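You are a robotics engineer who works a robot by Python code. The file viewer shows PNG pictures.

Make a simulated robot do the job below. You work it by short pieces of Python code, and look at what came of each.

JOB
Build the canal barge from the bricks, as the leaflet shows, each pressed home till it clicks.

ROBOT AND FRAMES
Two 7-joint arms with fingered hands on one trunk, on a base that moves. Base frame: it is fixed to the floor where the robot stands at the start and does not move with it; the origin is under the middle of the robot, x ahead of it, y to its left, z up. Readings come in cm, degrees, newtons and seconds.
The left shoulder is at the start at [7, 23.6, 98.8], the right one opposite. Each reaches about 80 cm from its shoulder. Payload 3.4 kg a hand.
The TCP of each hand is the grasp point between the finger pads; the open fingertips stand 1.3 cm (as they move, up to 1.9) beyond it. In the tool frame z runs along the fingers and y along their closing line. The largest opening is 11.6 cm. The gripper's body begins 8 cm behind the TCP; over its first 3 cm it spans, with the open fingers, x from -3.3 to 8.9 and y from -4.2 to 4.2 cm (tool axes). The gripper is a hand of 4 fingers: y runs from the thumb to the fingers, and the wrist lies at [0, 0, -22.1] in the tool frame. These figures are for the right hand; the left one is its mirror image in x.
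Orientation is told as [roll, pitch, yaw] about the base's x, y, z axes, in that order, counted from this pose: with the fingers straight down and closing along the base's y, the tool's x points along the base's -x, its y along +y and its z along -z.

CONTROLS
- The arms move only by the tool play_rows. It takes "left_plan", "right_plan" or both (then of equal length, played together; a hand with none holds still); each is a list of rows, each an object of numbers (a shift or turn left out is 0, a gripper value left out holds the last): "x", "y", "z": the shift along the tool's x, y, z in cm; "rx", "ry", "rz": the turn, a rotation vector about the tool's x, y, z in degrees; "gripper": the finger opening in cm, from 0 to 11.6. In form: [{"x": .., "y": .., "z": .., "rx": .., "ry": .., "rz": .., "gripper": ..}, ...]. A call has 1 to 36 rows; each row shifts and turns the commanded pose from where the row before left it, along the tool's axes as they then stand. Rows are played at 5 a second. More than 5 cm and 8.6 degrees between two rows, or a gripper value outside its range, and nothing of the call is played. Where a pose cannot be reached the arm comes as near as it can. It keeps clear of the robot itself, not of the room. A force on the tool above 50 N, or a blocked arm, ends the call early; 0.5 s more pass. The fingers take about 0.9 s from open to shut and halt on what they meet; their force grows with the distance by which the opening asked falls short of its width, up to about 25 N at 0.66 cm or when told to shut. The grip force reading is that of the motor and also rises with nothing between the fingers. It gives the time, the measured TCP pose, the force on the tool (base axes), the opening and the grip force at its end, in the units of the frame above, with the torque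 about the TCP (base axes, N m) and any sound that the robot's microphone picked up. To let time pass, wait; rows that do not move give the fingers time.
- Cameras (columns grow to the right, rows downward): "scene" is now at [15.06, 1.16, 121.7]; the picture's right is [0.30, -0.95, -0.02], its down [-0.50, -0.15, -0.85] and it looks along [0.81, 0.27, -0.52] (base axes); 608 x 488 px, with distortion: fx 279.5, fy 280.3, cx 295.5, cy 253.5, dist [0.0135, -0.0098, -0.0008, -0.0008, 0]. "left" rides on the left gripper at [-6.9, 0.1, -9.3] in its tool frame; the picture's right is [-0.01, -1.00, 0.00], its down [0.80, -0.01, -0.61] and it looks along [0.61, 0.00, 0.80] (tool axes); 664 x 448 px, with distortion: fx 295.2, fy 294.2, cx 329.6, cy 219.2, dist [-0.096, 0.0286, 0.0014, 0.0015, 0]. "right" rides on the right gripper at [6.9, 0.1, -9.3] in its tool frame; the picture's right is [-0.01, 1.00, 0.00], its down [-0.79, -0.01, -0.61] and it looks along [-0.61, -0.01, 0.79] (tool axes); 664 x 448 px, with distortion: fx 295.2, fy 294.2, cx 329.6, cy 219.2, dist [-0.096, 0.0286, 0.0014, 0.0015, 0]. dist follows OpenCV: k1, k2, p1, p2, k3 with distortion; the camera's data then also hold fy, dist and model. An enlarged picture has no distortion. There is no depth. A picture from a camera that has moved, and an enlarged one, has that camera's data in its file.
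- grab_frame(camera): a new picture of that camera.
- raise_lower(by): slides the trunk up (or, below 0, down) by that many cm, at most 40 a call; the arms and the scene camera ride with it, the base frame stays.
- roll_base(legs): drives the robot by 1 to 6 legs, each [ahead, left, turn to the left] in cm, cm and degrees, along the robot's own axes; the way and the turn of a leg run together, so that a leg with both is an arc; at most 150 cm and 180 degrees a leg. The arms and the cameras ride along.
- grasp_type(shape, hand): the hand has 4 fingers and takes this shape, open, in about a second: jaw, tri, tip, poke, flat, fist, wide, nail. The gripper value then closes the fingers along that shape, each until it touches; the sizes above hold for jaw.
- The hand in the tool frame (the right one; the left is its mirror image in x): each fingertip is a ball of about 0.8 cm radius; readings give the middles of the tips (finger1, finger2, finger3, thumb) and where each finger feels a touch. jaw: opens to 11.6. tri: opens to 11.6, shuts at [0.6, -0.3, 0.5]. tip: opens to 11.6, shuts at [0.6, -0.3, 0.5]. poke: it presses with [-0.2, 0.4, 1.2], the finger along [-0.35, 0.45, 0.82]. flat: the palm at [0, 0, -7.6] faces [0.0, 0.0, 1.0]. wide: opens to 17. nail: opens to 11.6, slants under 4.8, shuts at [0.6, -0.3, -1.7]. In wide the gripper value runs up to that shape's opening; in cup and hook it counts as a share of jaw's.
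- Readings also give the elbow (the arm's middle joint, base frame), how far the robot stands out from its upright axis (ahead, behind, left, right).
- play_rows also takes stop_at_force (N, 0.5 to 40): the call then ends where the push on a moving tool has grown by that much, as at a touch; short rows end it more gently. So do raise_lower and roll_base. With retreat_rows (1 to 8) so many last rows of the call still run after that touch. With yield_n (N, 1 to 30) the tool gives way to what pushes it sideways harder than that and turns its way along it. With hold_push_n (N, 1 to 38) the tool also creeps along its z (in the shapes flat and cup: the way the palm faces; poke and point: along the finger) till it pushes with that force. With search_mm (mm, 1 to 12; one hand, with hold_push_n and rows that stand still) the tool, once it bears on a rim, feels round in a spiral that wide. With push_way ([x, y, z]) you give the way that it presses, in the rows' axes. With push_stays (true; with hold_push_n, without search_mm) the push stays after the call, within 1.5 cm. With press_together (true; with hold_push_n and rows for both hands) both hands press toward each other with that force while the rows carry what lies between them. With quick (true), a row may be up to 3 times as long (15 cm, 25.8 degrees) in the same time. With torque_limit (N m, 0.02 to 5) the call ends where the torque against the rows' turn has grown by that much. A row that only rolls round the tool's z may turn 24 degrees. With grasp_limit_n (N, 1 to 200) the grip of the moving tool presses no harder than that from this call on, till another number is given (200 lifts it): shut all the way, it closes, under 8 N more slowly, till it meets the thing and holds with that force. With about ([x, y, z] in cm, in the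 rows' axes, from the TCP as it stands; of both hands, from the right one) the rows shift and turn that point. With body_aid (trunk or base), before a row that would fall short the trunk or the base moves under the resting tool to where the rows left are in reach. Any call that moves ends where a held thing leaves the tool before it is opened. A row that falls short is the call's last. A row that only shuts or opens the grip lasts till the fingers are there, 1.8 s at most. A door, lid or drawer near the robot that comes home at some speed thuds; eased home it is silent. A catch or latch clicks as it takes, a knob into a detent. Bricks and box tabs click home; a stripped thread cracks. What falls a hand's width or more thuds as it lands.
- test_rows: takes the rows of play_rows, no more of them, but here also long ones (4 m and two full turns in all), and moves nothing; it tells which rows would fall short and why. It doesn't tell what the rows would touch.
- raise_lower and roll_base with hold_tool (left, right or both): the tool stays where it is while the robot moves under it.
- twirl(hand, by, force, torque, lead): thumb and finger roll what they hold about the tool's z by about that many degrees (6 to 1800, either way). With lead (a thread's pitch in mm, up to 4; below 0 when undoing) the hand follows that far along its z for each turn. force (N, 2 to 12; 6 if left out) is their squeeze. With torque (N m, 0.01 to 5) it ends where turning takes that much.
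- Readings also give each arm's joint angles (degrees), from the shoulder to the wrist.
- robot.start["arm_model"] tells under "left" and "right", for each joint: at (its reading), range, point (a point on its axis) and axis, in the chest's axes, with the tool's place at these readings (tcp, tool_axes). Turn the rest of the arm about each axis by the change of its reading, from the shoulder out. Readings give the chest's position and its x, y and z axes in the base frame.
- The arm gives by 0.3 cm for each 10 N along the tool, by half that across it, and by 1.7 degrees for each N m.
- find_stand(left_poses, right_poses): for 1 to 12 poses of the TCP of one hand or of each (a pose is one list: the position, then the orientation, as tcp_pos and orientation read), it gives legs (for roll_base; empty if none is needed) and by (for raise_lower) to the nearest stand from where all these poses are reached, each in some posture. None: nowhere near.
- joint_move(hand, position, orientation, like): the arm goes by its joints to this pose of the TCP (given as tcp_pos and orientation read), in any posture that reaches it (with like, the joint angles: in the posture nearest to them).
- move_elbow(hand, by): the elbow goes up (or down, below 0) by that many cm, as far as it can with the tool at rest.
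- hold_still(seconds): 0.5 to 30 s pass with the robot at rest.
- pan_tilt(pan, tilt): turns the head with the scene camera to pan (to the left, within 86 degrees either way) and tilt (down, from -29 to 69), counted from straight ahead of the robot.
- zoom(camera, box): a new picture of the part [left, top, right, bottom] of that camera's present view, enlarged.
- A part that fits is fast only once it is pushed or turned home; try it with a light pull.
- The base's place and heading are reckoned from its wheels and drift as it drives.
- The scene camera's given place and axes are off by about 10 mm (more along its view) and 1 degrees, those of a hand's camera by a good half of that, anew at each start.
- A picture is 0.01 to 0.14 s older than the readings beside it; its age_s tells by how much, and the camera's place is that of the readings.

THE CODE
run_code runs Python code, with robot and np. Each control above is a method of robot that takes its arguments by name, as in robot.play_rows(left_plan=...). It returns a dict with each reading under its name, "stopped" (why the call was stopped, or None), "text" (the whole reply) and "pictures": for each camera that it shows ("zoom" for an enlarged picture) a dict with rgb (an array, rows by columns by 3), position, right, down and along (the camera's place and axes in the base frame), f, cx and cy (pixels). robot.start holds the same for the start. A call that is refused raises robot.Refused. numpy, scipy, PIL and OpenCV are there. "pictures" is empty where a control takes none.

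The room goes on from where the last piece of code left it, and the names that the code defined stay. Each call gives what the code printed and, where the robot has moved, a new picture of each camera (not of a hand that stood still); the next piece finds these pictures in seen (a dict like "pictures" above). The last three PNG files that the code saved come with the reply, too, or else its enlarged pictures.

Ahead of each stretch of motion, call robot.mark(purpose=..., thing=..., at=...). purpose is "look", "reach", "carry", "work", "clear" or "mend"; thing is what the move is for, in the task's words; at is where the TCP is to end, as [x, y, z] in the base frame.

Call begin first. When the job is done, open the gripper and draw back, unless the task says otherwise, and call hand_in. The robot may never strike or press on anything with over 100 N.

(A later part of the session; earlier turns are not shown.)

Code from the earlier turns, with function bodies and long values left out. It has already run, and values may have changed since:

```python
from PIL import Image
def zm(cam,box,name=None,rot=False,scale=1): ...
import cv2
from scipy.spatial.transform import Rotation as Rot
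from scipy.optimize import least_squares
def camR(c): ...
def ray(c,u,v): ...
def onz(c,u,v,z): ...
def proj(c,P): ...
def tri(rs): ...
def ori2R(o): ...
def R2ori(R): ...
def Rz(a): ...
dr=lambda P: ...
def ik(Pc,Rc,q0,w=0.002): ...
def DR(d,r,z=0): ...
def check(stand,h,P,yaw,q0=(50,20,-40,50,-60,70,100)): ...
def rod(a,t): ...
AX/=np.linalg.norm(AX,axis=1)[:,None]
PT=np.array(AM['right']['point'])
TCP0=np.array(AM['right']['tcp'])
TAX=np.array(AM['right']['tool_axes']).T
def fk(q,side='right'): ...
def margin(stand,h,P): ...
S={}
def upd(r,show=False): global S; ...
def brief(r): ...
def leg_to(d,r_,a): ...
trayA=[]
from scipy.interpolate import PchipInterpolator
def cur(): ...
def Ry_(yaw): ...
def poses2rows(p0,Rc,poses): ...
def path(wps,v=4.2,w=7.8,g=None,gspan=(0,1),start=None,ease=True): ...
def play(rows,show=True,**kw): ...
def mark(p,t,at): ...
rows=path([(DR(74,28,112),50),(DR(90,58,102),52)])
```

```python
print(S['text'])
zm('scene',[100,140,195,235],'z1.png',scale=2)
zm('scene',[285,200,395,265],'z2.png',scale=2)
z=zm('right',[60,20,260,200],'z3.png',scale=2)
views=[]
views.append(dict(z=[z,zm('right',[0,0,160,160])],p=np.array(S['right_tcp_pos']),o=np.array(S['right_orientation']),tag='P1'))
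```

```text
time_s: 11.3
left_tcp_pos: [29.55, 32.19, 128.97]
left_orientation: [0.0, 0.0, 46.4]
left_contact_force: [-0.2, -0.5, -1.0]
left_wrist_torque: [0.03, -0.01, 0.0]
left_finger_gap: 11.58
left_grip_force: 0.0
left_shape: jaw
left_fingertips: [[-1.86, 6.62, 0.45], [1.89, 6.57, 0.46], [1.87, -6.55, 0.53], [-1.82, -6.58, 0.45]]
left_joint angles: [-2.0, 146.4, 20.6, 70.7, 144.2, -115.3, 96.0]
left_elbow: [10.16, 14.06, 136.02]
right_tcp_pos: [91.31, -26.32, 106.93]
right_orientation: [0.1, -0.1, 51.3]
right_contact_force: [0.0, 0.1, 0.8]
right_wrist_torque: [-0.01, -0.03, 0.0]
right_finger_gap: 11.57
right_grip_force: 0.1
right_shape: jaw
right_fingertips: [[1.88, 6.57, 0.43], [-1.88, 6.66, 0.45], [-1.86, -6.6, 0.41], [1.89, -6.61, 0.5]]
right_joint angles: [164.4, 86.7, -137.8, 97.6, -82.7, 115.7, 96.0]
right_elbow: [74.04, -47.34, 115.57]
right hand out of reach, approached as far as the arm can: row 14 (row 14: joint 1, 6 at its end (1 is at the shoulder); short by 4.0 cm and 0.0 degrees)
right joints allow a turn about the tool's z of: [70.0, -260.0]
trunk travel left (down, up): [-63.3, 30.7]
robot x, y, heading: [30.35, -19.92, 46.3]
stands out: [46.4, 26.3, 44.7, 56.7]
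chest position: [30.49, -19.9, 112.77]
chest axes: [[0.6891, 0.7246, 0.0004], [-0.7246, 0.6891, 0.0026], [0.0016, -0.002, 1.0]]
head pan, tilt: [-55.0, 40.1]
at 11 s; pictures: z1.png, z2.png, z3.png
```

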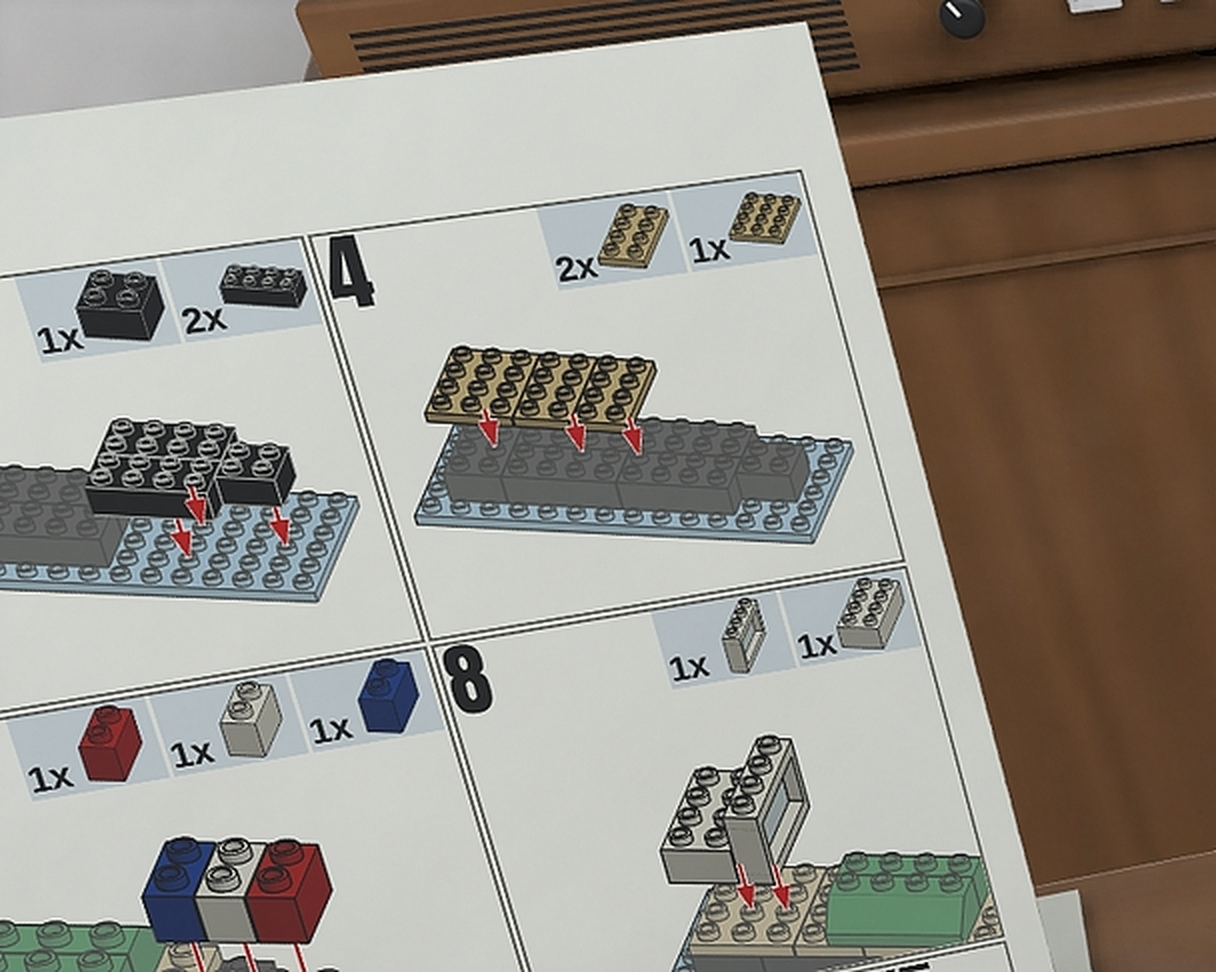

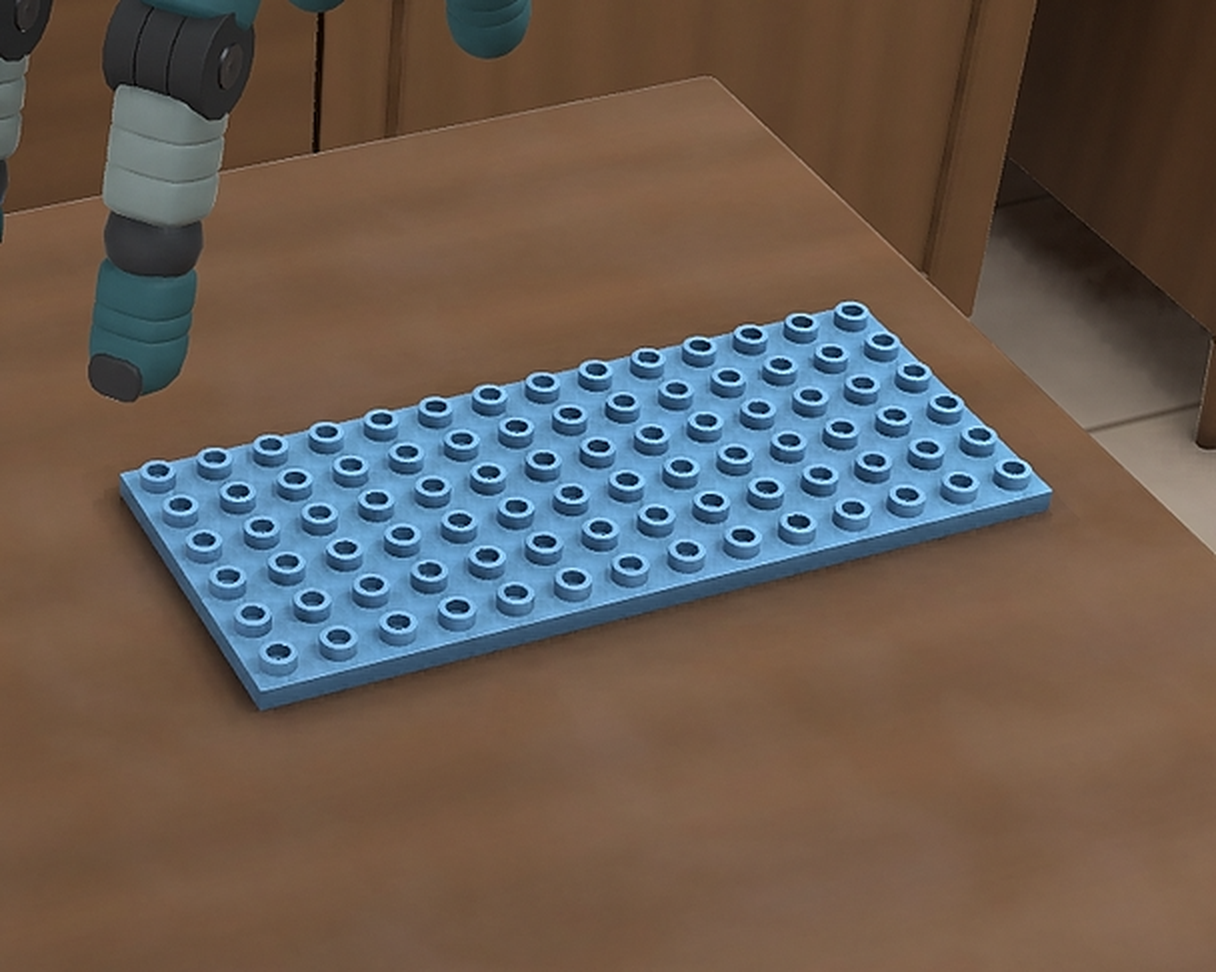

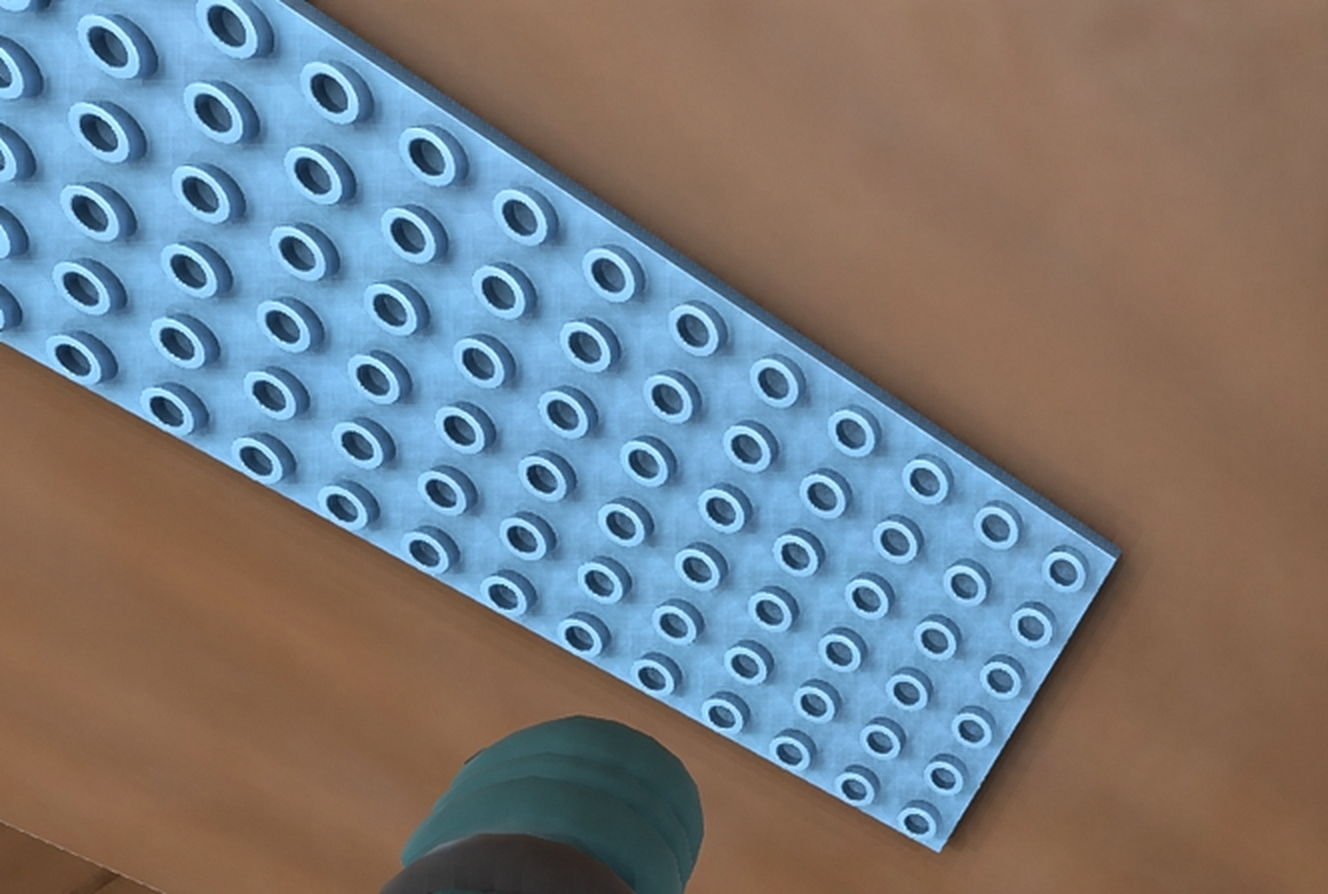

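```python
from scipy.ndimage import map_coordinates, gaussian_filter
PITCH=1.6; RO=0.47; RI=0.31; HS=0.4; HB=1.92; HP=0.64; GAP=0.01
CAL={'right':np.zeros(6),'scene':np.zeros(6)}
def camT(z,cal=None):
    """true camera rotation (rows=axes) and position"""
    Rg=camR(z); U,_,Vt=np.linalg.svd(Rg); Rg=U@Vt
    c=CAL[z.get('cam','right')] if cal is None else cal
    return Rot.from_rotvec(c[3:],degrees=True).as_matrix().T@Rg, np.array(z['position'])+Rg.T@c[:3]
def pj(z,P,cal=None):
    R,o=camT(z,cal); q=(np.atleast_2d(P)-o)@R.T
    return np.c_[z['f']*q[:,0]/q[:,2]+z['cx'],z['f']*q[:,1]/q[:,2]+z['cy']]
def bp(z,u,v,h):
    R,o=camT(z); w=R.T@np.array([(u-z['cx'])/z['f'],(v-z['cy'])/z['f'],1]); return o+w*(h-o[2])/w[2]
def prep(z):
    if 'g' not in z:
        a=z['rgb'].astype(np.float32)
        z['c']=np.stack([gaussian_filter(a[...,k],0.8) for k in range(3)],-1)
        z['g']=np.log(z['c'].mean(-1)+12)
    return z
def studs_of(m):
    nx,ny=m['n']; xs=(np.arange(nx)-(nx-1)/2)*PITCH; ys=(np.arange(ny)-(ny-1)/2)*PITCH
    if m.get('slope'): ys=ys[-1:]          # studs on the +y row, slope falls to -y
    return np.array([(x,y) for x in xs for y in ys])
def model_edges(m,ns=14,step=0.25):
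    nx,ny=m['n'];h=m['h'];P=[];T=[];pol=[];N1=[];N2=[];kind=[]
    a=(np.arange(ns)+.5)*2*np.pi/ns; c=np.c_[np.cos(a),np.sin(a),0*a]; t=np.c_[-np.sin(a),np.cos(a),0*a]
    up=np.array([0,0,1.])
    for x,y in studs_of(m):
        for r_,s,k in((RI,1,0),(RO,-1,1)):
            P+=list(c*r_+[x,y,h+HS]);T+=list(t);pol+=[s]*ns;N1+=[up]*ns;N2+=[up]*ns;kind+=[k]*ns
    X=nx*PITCH/2-GAP;Y=ny*PITCH/2-GAP
    prof=[(-Y,0),(Y,0),(Y,h),(-Y,h)] if not m.get('slope') else [(-Y,0),(Y,0),(Y,h),(0,h),(-Y,m.get('lip',0.35))]
    def seg(A,B,n1,n2,k):
        A=np.array(A,float);B=np.array(B,float);L=np.linalg.norm(B-A);n=max(2,int(L/step))
        for s in (np.arange(n)+.5)/n:
            P.append(A+(B-A)*s);T.append((B-A)/L);pol.append(0);N1.append(np.array(n1,float));N2.append(np.array(n2,float));kind.append(k)
    nn=[]
    for i in range(len(prof)):
        (y0,z0),(y1,z1)=prof[i],prof[(i+1)%len(prof)]; n=np.array([0,z1-z0,-(y1-y0)]);nn.append(n/np.linalg.norm(n))
    for i in range(len(prof)):
        (y0,z0),(y1,z1)=prof[i],prof[(i+1)%len(prof)]
        seg((-X,y0,z0),(X,y0,z0),nn[i],nn[i-1],3 if z0==0 else 2)
        for s in(-1,1): seg((s*X,y0,z0),(s*X,y1,z1),nn[i],(s,0,0),3 if max(z0,z1)==0 else (2 if y0!=y1 else 4))
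    return dict(P=np.array(P),T=np.array(T),pol=np.array(pol),N1=np.array(N1),N2=np.array(N2),kind=np.array(kind))
def box_block(o,Pw,m,R,t,shrink=0.03,top=0.0):
    """rays o->Pw blocked by box of m"""
    oo=R.T@(o-t);pp=(Pw-t)@R;d=pp-oo
    lo_=np.array([-m['n'][0]*PITCH/2+shrink,-m['n'][1]*PITCH/2+shrink,shrink]);hi_=np.array([-lo_[0],-lo_[1],m['h']-shrink+top])
    with np.errstate(divide='ignore',invalid='ignore'):
        t1=(lo_-oo)/d;t2=(hi_-oo)/d
    tn=np.minimum(t1,t2).max(1);tf=np.maximum(t1,t2).min(1)
    return (tn<tf)&(tn<0.999)&(tf>0)
def stud_block(o,Pw,m,R,t):
    oo=R.T@(o-t);pp=(Pw-t)@R;d=pp-oo;st=studs_of(m);b=np.zeros(len(pp),bool)
    for hh in (m['h']+HS-0.02,m['h']+HS*.5,m['h']+0.03):
        s=(hh-oo[2])/d[:,2];q=oo[:2]+d[:,:2]*s[:,None]
        b|=(s<0.9995)&(np.linalg.norm(q[:,None]-st[None],axis=2).min(1)<RO+0.05)
    return b
def fingermask(z):
    if 'fm' not in z:
        c=prep(z)['c'];r_,g_,b_=c[...,0],c[...,1],c[...,2]
        fm=((g_>r_*1.3+3)&(b_>r_*1.3+3)&(np.abs(b_-g_)<0.17*g_+2)).astype(np.uint8)
        fm=cv2.morphologyEx(fm,cv2.MORPH_OPEN,np.ones((13,13),np.uint8))
        z['fm']=cv2.dilate(fm,np.ones((11,11),np.uint8))>0
    return z['fm']
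def visible(z,m,E,R,t,occ=(),kinds=None):
    _,o=camT(z);Pw=E['P']@R.T+t;v=o-Pw;v/=np.linalg.norm(v,axis=1)[:,None]
    ok=np.maximum((E['N1']@R.T*v).sum(1),(E['N2']@R.T*v).sum(1))>0.05
    if kinds is not None: ok&=np.isin(E['kind'],kinds)
    k=E['kind']>=2
    if k.any(): ok[k]&=~stud_block(o,Pw[k],m,R,t)
    for mm,RR,tt in occ:
        ok&=~box_block(o,Pw,mm,RR,tt,shrink=-0.06); ok&=~stud_block(o,Pw,mm,RR,tt)
    uv=pj(z,Pw);H,W=z['rgb'].shape[:2]
    ok&=(uv[:,0]>5)&(uv[:,0]<W-6)&(uv[:,1]>5)&(uv[:,1]<H-6)&(((Pw-o)@camT(z)[0][2])>1)
    i=np.where(ok)[0]; ok[i]&=~fingermask(z)[uv[i,1].astype(int),uv[i,0].astype(int)]
    for (A,B,rad) in z.get('caps',[]):
        for s in np.linspace(0,1,max(2,int(np.linalg.norm(B-A)/0.4))):
            C=A+(B-A)*s; d=Pw-o; L=np.linalg.norm(d,axis=1); d=d/L[:,None]; al=d@(C-o)
            ok&=~((np.linalg.norm(C-o-d*al[:,None],axis=1)<rad)&(al<L+0.3))
    return ok
def match(z,Pw,Tw,pol,rng_cm):
    prep(z);_,o=camT(z);uv=pj(z,Pw);tv=pj(z,Pw+Tw*0.01)-uv;tv/=np.linalg.norm(tv,axis=1)[:,None]+1e-12
    n=np.c_[-tv[:,1],tv[:,0]]   # outward for ccw rings seen from above
    sc_=z['f']/np.linalg.norm(Pw-o,axis=1).mean();rp=max(2.0,rng_cm*sc_)
    s=np.arange(-rp-1,rp+1.01,0.5)
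    prof=0
    for k in(-1.2,0,1.2):
        q=uv[:,None]+n[:,None]*s[None,:,None]+tv[:,None]*k
        prof=prof+map_coordinates(z['g'],[q[...,1],q[...,0]],order=1,mode='nearest')/3
    g=(prof[:,2:]-prof[:,:-2]);s=s[1:-1]
    g=np.where(pol[:,None]==0,np.abs(g),g*pol[:,None])
    j=np.argmax(g*np.exp(-0.5*(s/(rp*0.9))**2),1);j=np.clip(j,1,len(s)-2);i=np.arange(len(j))
    a,b,c=g[i,j-1],g[i,j],g[i,j+1];den=a-2*b+c
    off=np.where(den<-1e-9,0.5*(a-c)/np.where(den<-1e-9,den,-1),0).clip(-1,1)
    w=np.clip((b-0.008)/0.05,0,1)*((b>=a)&(b>=c))
    return uv+n*(s[j]+off*.5)[:,None],n,w,sc_
def apply(R,t,x,dof,c):
    v=np.zeros(6);v[dof]=x;dR=Rot.from_rotvec(v[3:],degrees=True).as_matrix()
    return dR@R,dR@(t-c)+c+v[:3]
def fit(zs_,parts,R,t,dof=(0,1,5),occ=(),rngs=(0.2,0.12,0.07,0.05),kinds=(0,1,2,4),prior=None,ret=False):
    """parts: list of (model,Rlocal,tlocal) riding on pose R,t"""
    dof=list(dof);Es=[model_edges(m) for m,_,_ in parts];R0_,t0_=R.copy(),t.copy()
    for rg in rngs:
        M=[]
        for z in zs_:
            Pl=[];Tl=[];pl=[];kd=[]
            for a,((m,Rl,tl),E) in enumerate(zip(parts,Es)):
                oc=list(occ)+[(mm,R@RR,R@tt+t) for b,(mm,RR,tt) in enumerate(parts) if b!=a]
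                ok=visible(z,m,E,R@Rl,R@tl+t,oc,m.get('kinds',kinds))
                Pl.append(E['P'][ok]@Rl.T+tl);Tl.append(E['T'][ok]@Rl.T);pl.append(E['pol'][ok]);kd.append(E['kind'][ok])
            Pl=np.vstack(Pl);Tl=np.vstack(Tl);pl=np.concatenate(pl);kd=np.concatenate(kd)
            if len(Pl)<8: continue
            q,n,w,sc_=match(z,Pl@R.T+t,Tl@R.T,pl,rg);M.append((z,Pl,q,n,w,sc_,kd))
        if not M: return R,t,dict(n=0,rms=9,inl=0)
        c=np.vstack([m_[1] for m_ in M]).mean(0)@R.T+t
        def res(x,raw=False):
            R2,t2=apply(R,t,x,dof,c)
            e=np.concatenate([((pj(z,Pl@R2.T+t2)-q)*n).sum(1)/sc_*(1 if raw else w) for z,Pl,q,n,w,sc_,kd in M])
            if prior is not None and not raw:
                e=np.r_[e,np.r_[t2-t0_,Rot.from_matrix(R2@R0_.T).as_rotvec(degrees=True)]*prior]
            return e
        s=least_squares(res,np.zeros(len(dof)),loss='cauchy',f_scale=max(0.012,rg/5));e=res(s.x,True)
        R,t=apply(R,t,s.x,dof,c)
    w=np.concatenate([m_[4] for m_ in M]);kd=np.concatenate([m_[6] for m_ in M]);g=w>.3
    info=dict(n=int(g.sum()),N=len(w),rms=round(float(np.median(np.abs(e[g]))) if g.any() else 9,4),inl=round(float((g&(np.abs(e)<0.025)).mean()),2),
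              bias={int(k):round(float(np.median(e[g&(kd==k)])),3) for k in (0,1) if (g&(kd==k)).any()})
    if ret: info['M']=M
    return R,t,info
def overlay(z,objs,name=None,scale=2,rot=False):
    im=cv2.resize(z['rgb'],None,fx=scale,fy=scale,interpolation=cv2.INTER_CUBIC)
    if z.get('gam'): im=(255*(im/255.)**z['gam']).astype(np.uint8)
    for a,(m,R,t) in enumerate(objs):
        E=model_edges(m,ns=16,step=0.12);ok=visible(z,m,E,R,t,[o for b,o in enumerate(objs) if b!=a])
        for u,v in pj(z,E['P'][ok]@R.T+t) if ok.any() else []: cv2.circle(im,(int(round(((u+.5)*scale-.5)*8)),int(round(((v+.5)*scale-.5)*8))),10,m.get('col',(255,0,255)),-1,cv2.LINE_AA,3)
    if rot: im=im[::-1,::-1].copy()
    if name: Image.fromarray(im).save(name)
    return im
I3=np.eye(3);Z3=np.zeros(3)
PLATE=dict(n=(14,6),h=HP)
# plate frame: x along r (i grows to the right), y along d
z=views[0]['z'][0]
obs={(0,0):(1066,569),(0,5):(919,821),(11,0):(227,24),(11,5):(75,354),(5,0):(697,326)}
obs={(0,0):(1066,569),(0,5):(919,821),(5,0):(697,326),(10,0):(227,24),(10,5):(75,354)}
P3=np.array([[(i-6.5)*PITCH,(j-2.5)*PITCH,HP+HS] for i,j in obs]);uv=(np.array(list(obs.values()))+.5)/2-.5
def f(x):
    R=Rot.from_rotvec(x[3:],degrees=True).as_matrix();return (pj(z,P3@R.T+x[:3])-uv).ravel()
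s=least_squares(f,np.r_[DR(95,60,86.3),0,0,-77]);print(s.x.round(2),s.fun.round(1))
Rp,tp=Rot.from_rotvec(s.x[3:],degrees=True).as_matrix(),s.x[:3]
Rp,tp,info=fit(views[0]['z'],[(PLATE,I3,Z3)],Rp,tp,dof=range(6),kinds=(0,1));print(tp,Rot.from_matrix(Rp).as_euler('xyz',degrees=True),info)
overlay(z,[(PLATE,Rp,tp)],'z1.png')
```

```text
[107.14 -38.82  86.74  -0.47 -11.63 -81.39] [ -0.5   1.6 -13.5  -3.8   6.8   2.   -2.1 -13.6   6.4  15. ]
[107.15034297 -38.79356424  86.74963819] [  6.4200462   -8.33611321 -82.26054124] {'n': 588, 'N': 3732, 'rms': 0.0297, 'inl': 0.07, 'bias': {0: 0.001, 1: 0.002}}
at 11 s; pictures: z1.png
```

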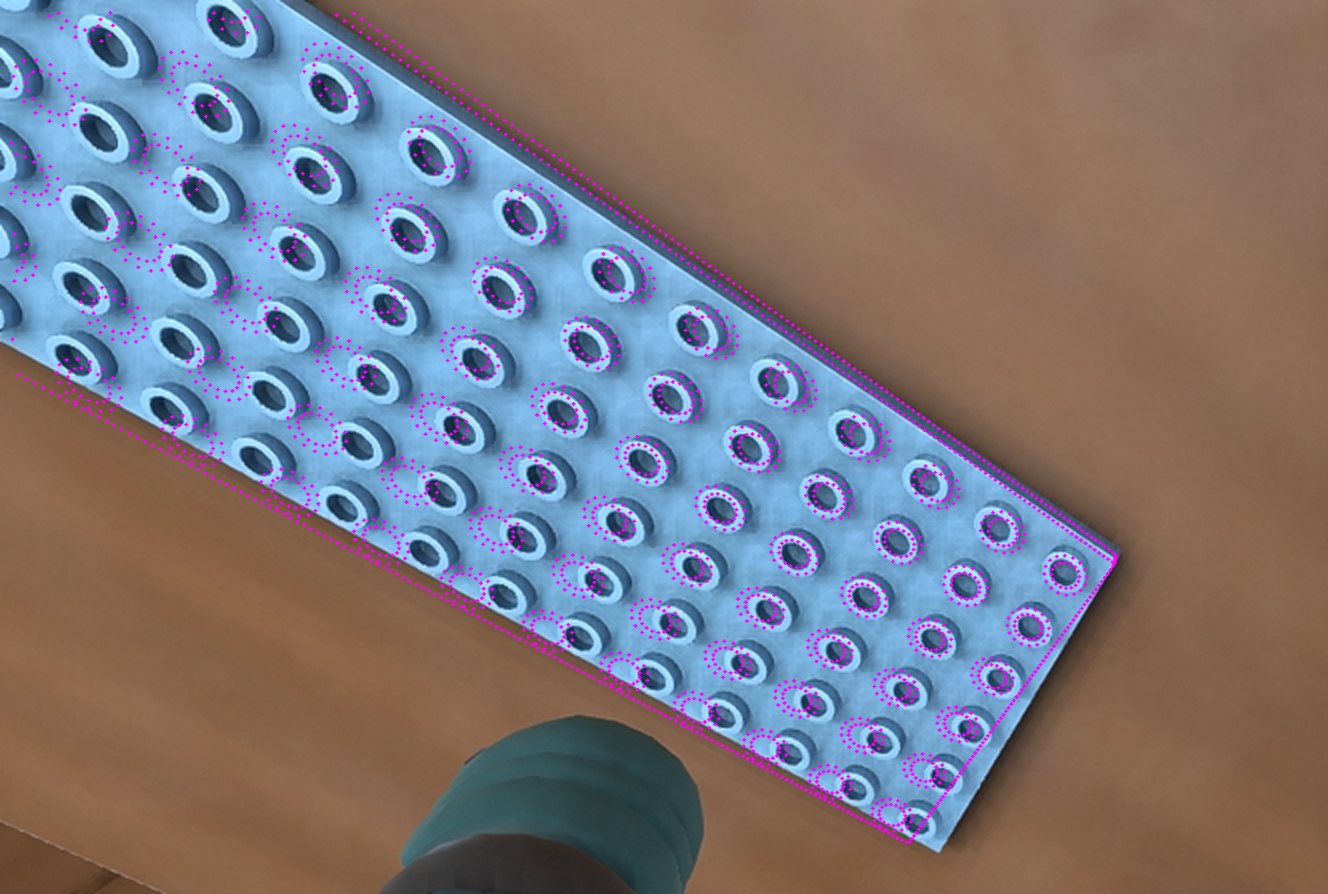

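```python
obs={(0,0):(1066,569),(0,5):(919,821),(5,0):(697,326),(10,0):(227,24),(11,5):(75,354)}
P3=np.array([[(i-6.5)*PITCH,(j-2.5)*PITCH,HP+HS] for i,j in obs]);uv=(np.array(list(obs.values()))+.5)/2-.5
s=least_squares(f,np.r_[DR(95,60,86.3),0,0,-77]);print(s.x.round(2),s.fun.round(1))
Rp,tp=Rot.from_rotvec(s.x[3:],degrees=True).as_matrix(),s.x[:3]
Rp,tp,info=fit(views[0]['z'],[(PLATE,I3,Z3)],Rp,tp,dof=range(6),kinds=(0,1),rngs=(0.1,0.07,0.05));print(tp,dr(tp),Rot.from_matrix(Rp).as_euler('xyz',degrees=True),info)
overlay(z,[(PLATE,Rp,tp)],'z1.png')
for P,yw in [(DR(94,61,96),85),(DR(95,60,88),103)]:
    print(check((25.1,26.2,33.3),14,P,yw))
```

```text
[107.07 -38.48  86.49  -0.29  -0.33 -76.75] [ 0.   0.2  0.1 -0.6 -0.7  0.7  0.6 -1.1 -0.1  0.8]
[107.1492531  -38.48598428  86.51027452] (95.7, 61.6) [  0.2243473   -0.15660899 -76.69233564] {'n': 2762, 'N': 3959, 'rms': 0.0194, 'inl': 0.44, 'bias': {0: 0.029, 1: 0.008}}
(array([  63.,   80.,  -46.,   54., -104.,  102.,   22.]), np.float64(0.0), array([ 76., -45., 112.]))
(array([ 55.,  77., -50.,  52., -98.,  90.,   5.]), np.float64(0.0), array([ 76., -44., 110.]))
at 11 s; pictures: z1.png
```

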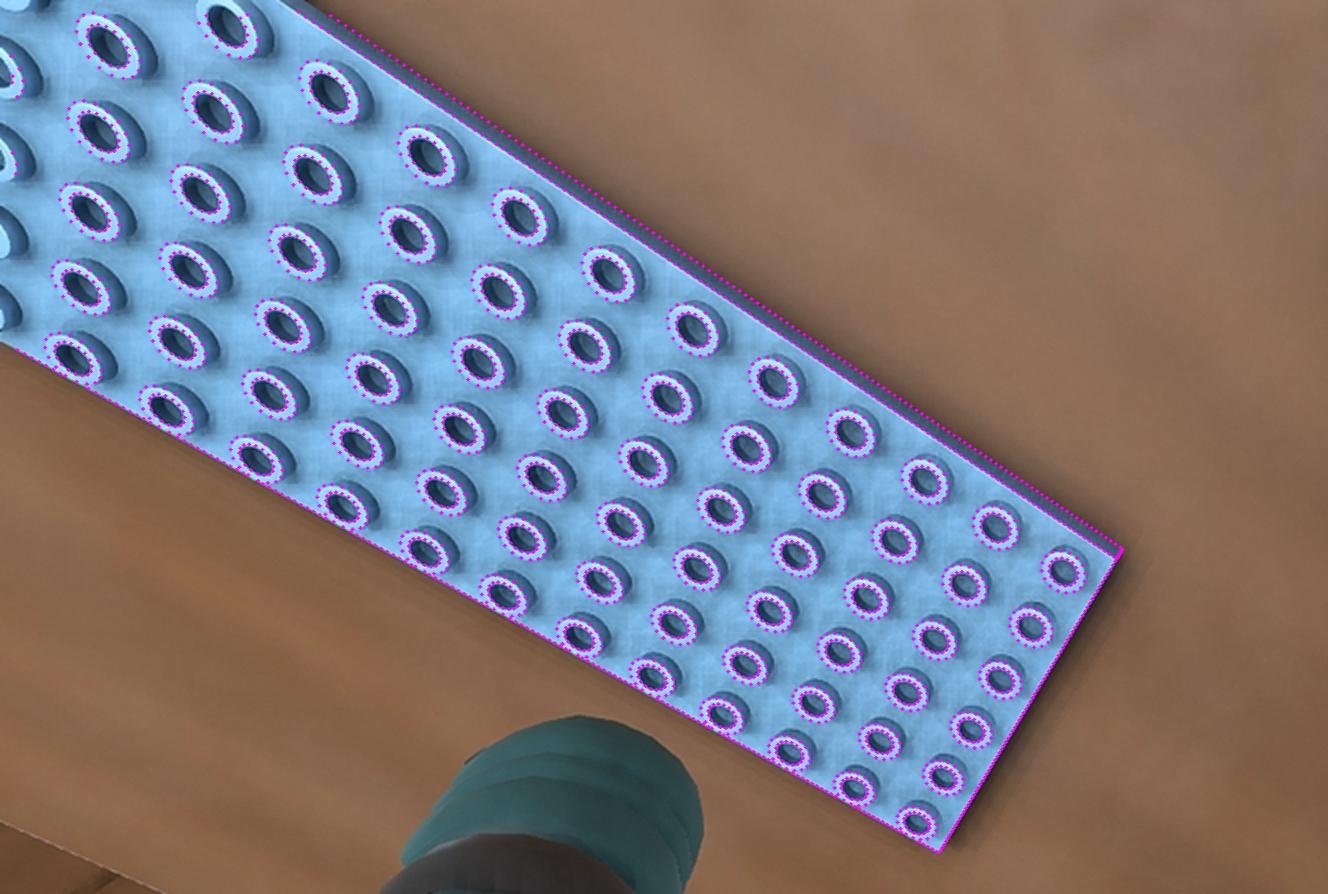

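```python
RI=0.29
def chest(): return np.array(S['chest position']),np.array(S['chest axes']).T
def fkw(q):
    c,Rc=chest();p,R,pts=fk(q);return c+Rc@p,Rc@R,pts@Rc.T+c
def ikw(P,o,q0,w=0.002):
    c,Rc=chest();return ik(Rc.T@(P-c),Rc.T@ori2R(o),np.array(q0,float),w)
qa=np.array(S['right_joint angles']);print(fkw(qa)[0],S['right_tcp_pos'])
qb,e=ikw(DR(95.5,60.5,96),[0,0,103.3],[62,78,-48,52,-102,98,5]);print(qb.round(0),e)
for s_ in np.linspace(0,1,9):
    p,R,pts=fkw(qa+(qb-qa)*s_);print(dr(p),p[2].round(1),R2ori(R).round(0),pts[3].round(0))
```

```text
[ 89.9988689  -25.40618331 107.48859819] [91.31, -26.32, 106.93]
[  75.   72.  -50.   39. -113.  103.   -4.] 0.0014707597780322245
(82.0, 45.0) 107.5 [-1. -0. 51.] [ 73. -47. 116.]
(85.1, 46.9) 108.3 [-3. -2. 57.] [ 73. -46. 117.]
(87.9, 48.6) 108.9 [-5. -3. 63.] [ 74. -45. 117.]
(90.4, 50.3) 108.9 [-6. -3. 70.] [ 74. -44. 117.]
(92.6, 52.0) 108.2 [-7. -2. 77.] [ 75. -43. 117.]
(94.4, 53.8) 106.6 [-7. -1. 84.] [ 76. -42. 116.]
(95.7, 55.7) 104.1 [-6. -0. 91.] [ 76. -41. 115.]
(96.1, 58.0) 100.5 [-4.  0. 97.] [ 77. -40. 114.]
(95.5, 60.5) 96.0 [ -0.   0. 103.] [ 77. -40. 112.]
at 11 s; pictures: none, as the robot has not moved
```

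```python
Rx_=Rot.from_euler('x',0.0162).as_matrix();off_=np.array([0.0,-1.6,0.2])
AX=AX@Rx_.T;PT=PT@Rx_.T+off_;TCP0=Rx_@TCP0+off_;TAX=Rx_@TAX
print(fkw(qa)[0],S['right_tcp_pos'])
P=DR(95.5,61,96)
qb,e=ikw(P,[0,0,103.3],[62,78,-48,52,-102,98,5]);print(qb.round(0),e)
upd(robot.joint_move(hand='right',position=[float(v) for v in P],orientation=[0,0,103.3],like=[float(v) for v in qb]),True)
print(fkw(S['right_joint angles'])[0])
def shoot(boxes,tag=None):
    zs_=[zm('right',b) for b in boxes]
    v=dict(z=zs_,p=np.array(S['right_tcp_pos']),o=np.array(S['right_orientation']),tag=tag,tips=np.array(S['right_fingertips']),q=np.array(S['right_joint angles']))
    views.append(v);return v
v=shoot([[200,0,460,175],[230,140,430,275]],'P2')
R2,t2,info=fit(v['z'],[(PLATE,I3,Z3)],Rp,tp,dof=range(6),kinds=(0,1),rngs=(0.3,0.2,0.1,0.07,0.05));print(t2,dr(t2),Rot.from_matrix(R2).as_euler('xyz',degrees=True),info)
overlay(v['z'][0],[(PLATE,R2,t2)],'z1.png');overlay(v['z'][1],[(PLATE,R2,t2)],'z2.png');
```

```text
[ 91.09213663 -26.44562137 106.92508473] [91.31, -26.32, 106.93]
[  72.   75.  -48.   47. -111.  104.    1.] 0.0007069403733102062
stopped: None | time_s: 14.3 | tcp_pos: [106.79, -38.03, 95.97] | orientation: [0.0, -0.1, 103.2] | contact_force: [0.3, -0.8, -0.2] | wrist_torque: [0.03, 0.01, 0.04] | finger_gap: 11.57 | grip_force: 0.1 | joint angles: [74.3, 77.0, -52.7, 48.5, -107.6, 103.7, 1.4]
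[106.78905342 -38.13263498  96.12139228]
[107.157011   -38.50457056  86.52889111] (95.7, 61.6) [  0.58227871   0.34692004 -76.74740918] {'n': 234, 'N': 2062, 'rms': 0.0102, 'inl': 0.1, 'bias': {0: -0.003, 1: 0.008}}
at 14 s; pictures: scene, right, z1.png, z2.png
```

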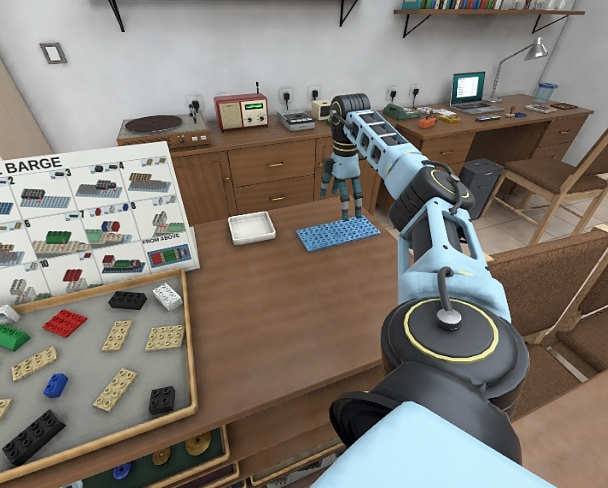

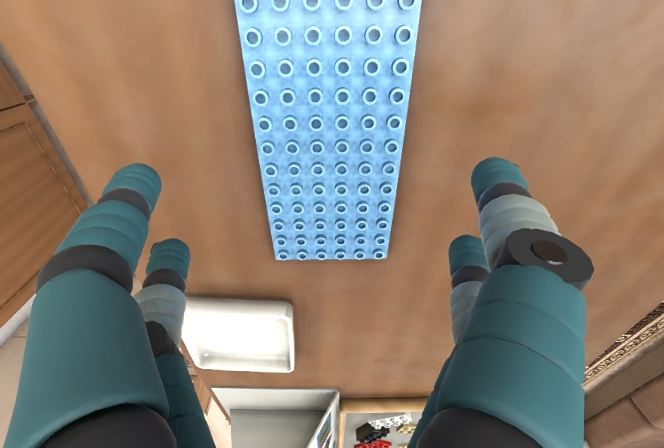

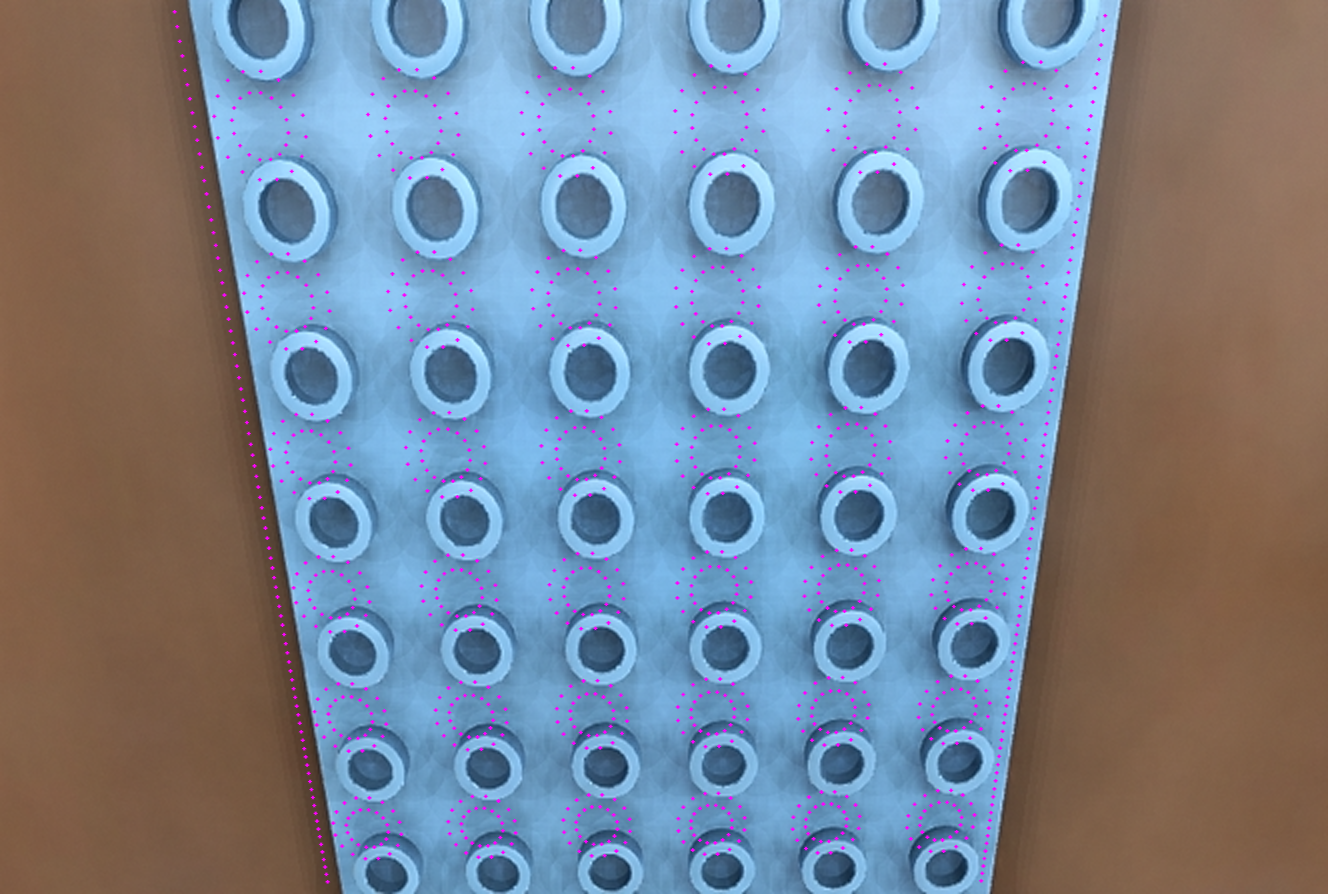

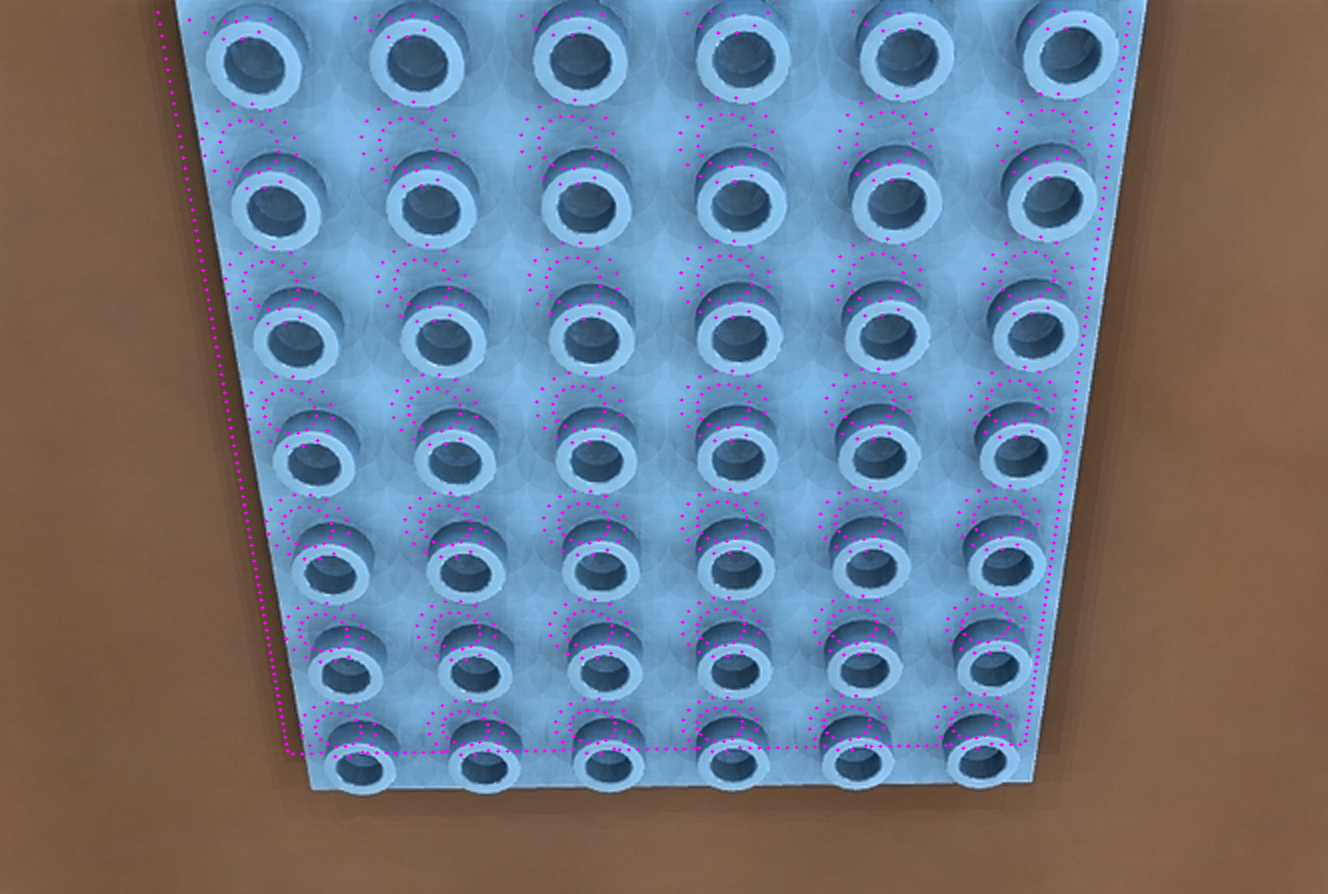

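```python
def grads(z,sig):
    k=('gr',round(sig,1))
    if k not in z:
        g=gaussian_filter(prep(z)['g'],sig);gy,gx=np.gradient(g);z[k]=(gx*sig*2.5,gy*sig*2.5)
    return z[k]
def coarse(zs_,parts,R,t,rx=1.0,ry=None,ra=0,sx=0.1,sa=2,occ=(),axes=None,kinds=(0,1,2,4),top=False):
    ry=rx if ry is None else ry
    ax=np.eye(3) if axes is None else axes
    D=np.array([ax[:,0]*a+ax[:,1]*b for a in np.arange(-rx,rx+1e-6,sx) for b in np.arange(-ry,ry+1e-6,sx)])
    data=[]
    for z in zs_:
        Pl=[];Tl=[];pl=[]
        for a,(m,Rl,tl) in enumerate(parts):
            E=model_edges(m,ns=8,step=0.4)
            oc=list(occ)+[(mm,R@RR,R@tt+t) for b,(mm,RR,tt) in enumerate(parts) if b!=a]
            ok=visible(z,m,E,R@Rl,R@tl+t,oc,m.get('kinds',kinds));Pl.append(E['P'][ok]@Rl.T+tl);Tl.append(E['T'][ok]@Rl.T);pl.append(E['pol'][ok])
        Pl=np.vstack(Pl);Tl=np.vstack(Tl);pl=np.concatenate(pl)
        if len(Pl)>500:
            i=np.random.RandomState(0).choice(len(Pl),500,False);Pl,Tl,pl=Pl[i],Tl[i],pl[i]
        if len(Pl)>5:data.append((z,Pl,Tl,pl))
    best=(-1e9,R,t)
    for a in np.arange(-ra,ra+1e-6,sa):
        Ra=Rot.from_rotvec(ax[:,2]*a,degrees=True).as_matrix()@R;sc=np.zeros(len(D));n_=0
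        for z,Pl,Tl,pl in data:
            Pw=Pl@Ra.T+t;uv=pj(z,Pw);tv=pj(z,Pw+Tl@Ra.T*.01)-uv;tv/=np.linalg.norm(tv,axis=1)[:,None]+1e-12
            ppc=z['f']/np.linalg.norm(t-z['position']);gx,gy=grads(z,max(0.8,0.04*ppc))
            q=pj(z,(Pw[None]+D[:,None]).reshape(-1,3));H,W=gx.shape
            ii=np.clip(np.rint(q[:,1]).astype(int),0,H-1);jj=np.clip(np.rint(q[:,0]).astype(int),0,W-1)
            g=(gx[ii,jj].reshape(len(D),-1)*-tv[:,1]+gy[ii,jj].reshape(len(D),-1)*tv[:,0])
            g=np.tanh(np.where(pl==0,np.abs(g),g*pl)/0.15);sc+=g.sum(1);n_+=len(Pl)
        j=sc.argmax()
        if sc[j]/max(n_,1)>best[0]: best=(sc[j]/max(n_,1),Ra,t+D[j])
    return best[1],best[2],round(float(best[0]),2)
eul=lambda R:Rot.from_matrix(R).as_euler('xyz',degrees=True).round(2)
PP=[(PLATE,I3,Z3)]
R2,t2,s_=coarse(v['z'],PP,Rp,tp,1.0,ra=1,sa=1);print(t2,s_)
R2,t2,info=fit(v['z'],PP,R2,t2,dof=range(6),kinds=(0,1),rngs=(0.15,0.1,0.07,0.05));print(t2,dr(t2),eul(R2),info)
R1,t1,info=fit(views[0]['z'],PP,Rp,tp,dof=range(6),kinds=(0,1),rngs=(0.07,0.05));print(t1,dr(t1),eul(R1),info)
overlay(v['z'][1],[(PLATE,R2,t2)],'z2.png');
zs1=zm('scene',[285,200,395,265]);zs1['cam']='scene'
Rs,ts,s_=coarse([zs1],PP,Rp,tp,2.5,ra=2,sa=1);print(ts,s_)
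Rs,ts,info=fit([zs1],PP,Rs,ts,dof=range(6),rngs=(0.3,0.2,0.15));print(ts,eul(Rs),info)
overlay(zs1,[(PLATE,Rs,ts)],'z1.png');
```

```text
[106.8492531  -37.78598428  86.51027452] 0.84
[106.82797306 -37.82220543  86.52283311] (95.6, 60.9) [  0.22   0.19 -76.61] {'n': 1937, 'N': 2218, 'rms': 0.0044, 'inl': 0.87, 'bias': {0: 0.0, 1: 0.008}}
[107.16015272 -38.47599205  86.51298665] (95.8, 61.6) [  0.23  -0.19 -76.69] {'n': 3364, 'N': 3958, 'rms': 0.0103, 'inl': 0.77, 'bias': {0: 0.009, 1: 0.012}}
[105.9492531  -39.28598428  86.51027452] 0.62
[106.82766271 -39.55777936  85.83104611] [  0.31  -0.36 -77.73] {'n': 2272, 'N': 2477, 'rms': 0.0152, 'inl': 0.71, 'bias': {0: 0.022, 1: 0.003}}
at 14 s; pictures: z2.png, z1.png
```

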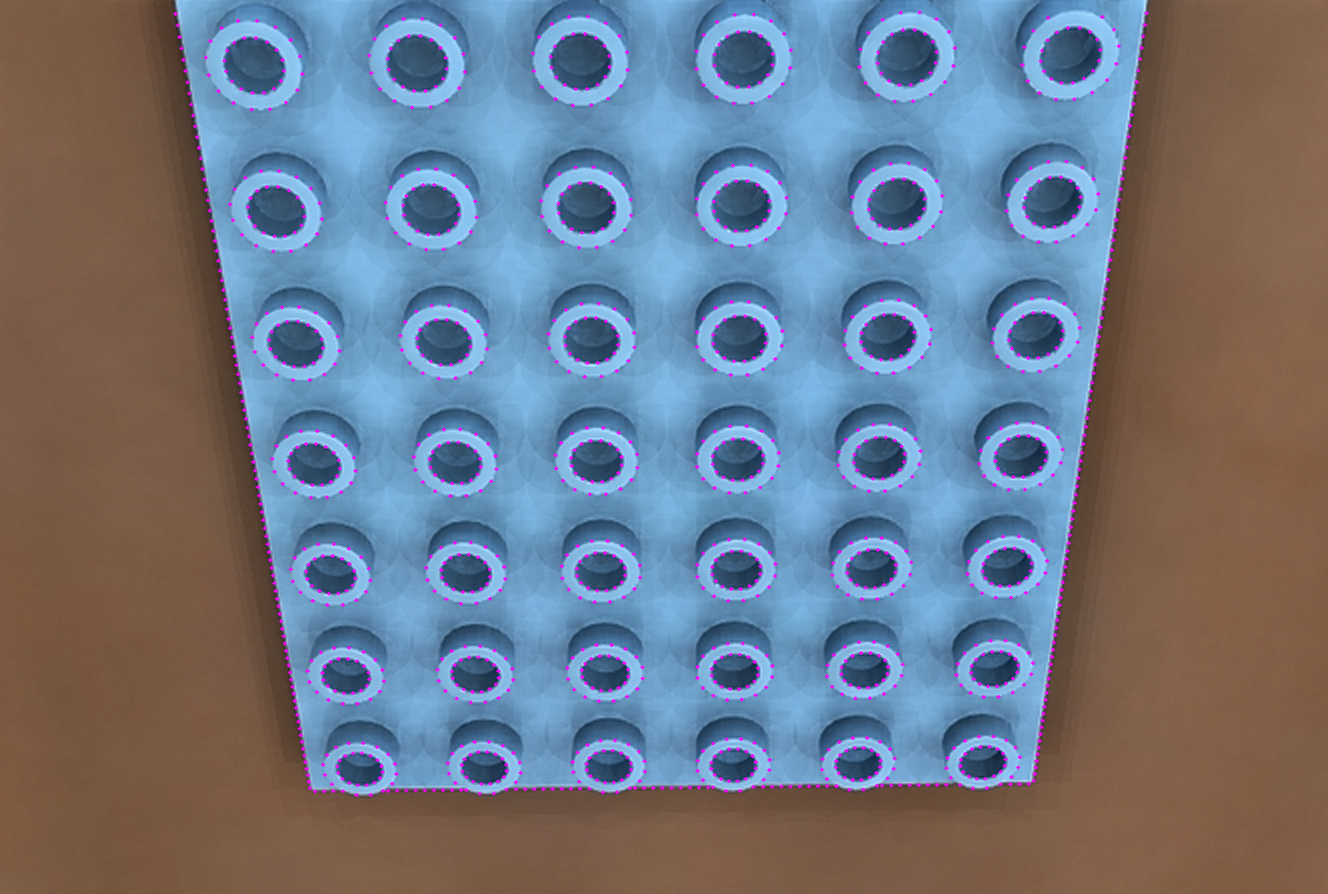

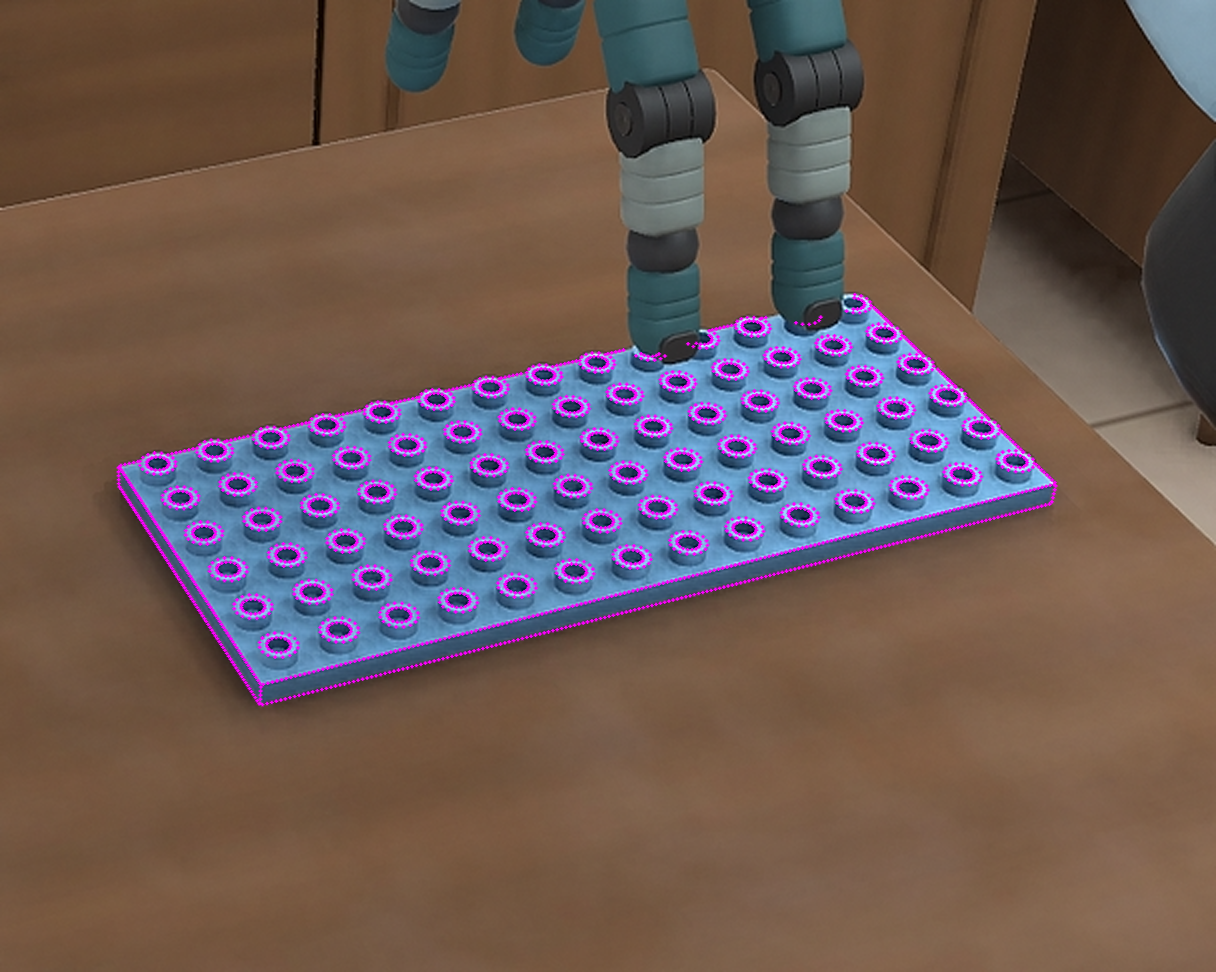

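```python
def draw_tips(z,name=None,scale=2,rad=0.8,im=None):
    p,R=cur();im=cv2.resize(z['rgb'],None,fx=scale,fy=scale,interpolation=cv2.INTER_CUBIC) if im is None else im
    _,o=camT(z)
    for tpt in np.array(S['right_fingertips']):
        C=p+R@tpt;w=C-o;L=np.linalg.norm(w);w/=L;a=np.cross(w,[0,0,1.]);a/=np.linalg.norm(a);b=np.cross(w,a)
        th=np.linspace(0,2*np.pi,60);ring=C+(np.outer(np.cos(th),a)+np.outer(np.sin(th),b))*rad/np.sqrt(1-(rad/L)**2)
        for u,v_ in pj(z,np.vstack([ring,C])): cv2.circle(im,(int((u+.5)*scale),int((v_+.5)*scale)),2,(255,255,0),-1)
    if name: Image.fromarray(im).save(name)
    return im
print(S['right_fingertips'])
ft=[zm('right',[60,140,260,290]),zm('right',[400,140,600,290])]
draw_tips(ft[0],'z1.png');draw_tips(ft[1],'z2.png');
ft_state=dict(S)
```

```text
[[1.88, 6.57, 0.43], [-1.88, 6.66, 0.45], [-1.86, -6.6, 0.41], [1.89, -6.61, 0.5]]
at 14 s; pictures: z1.png, z2.png
```

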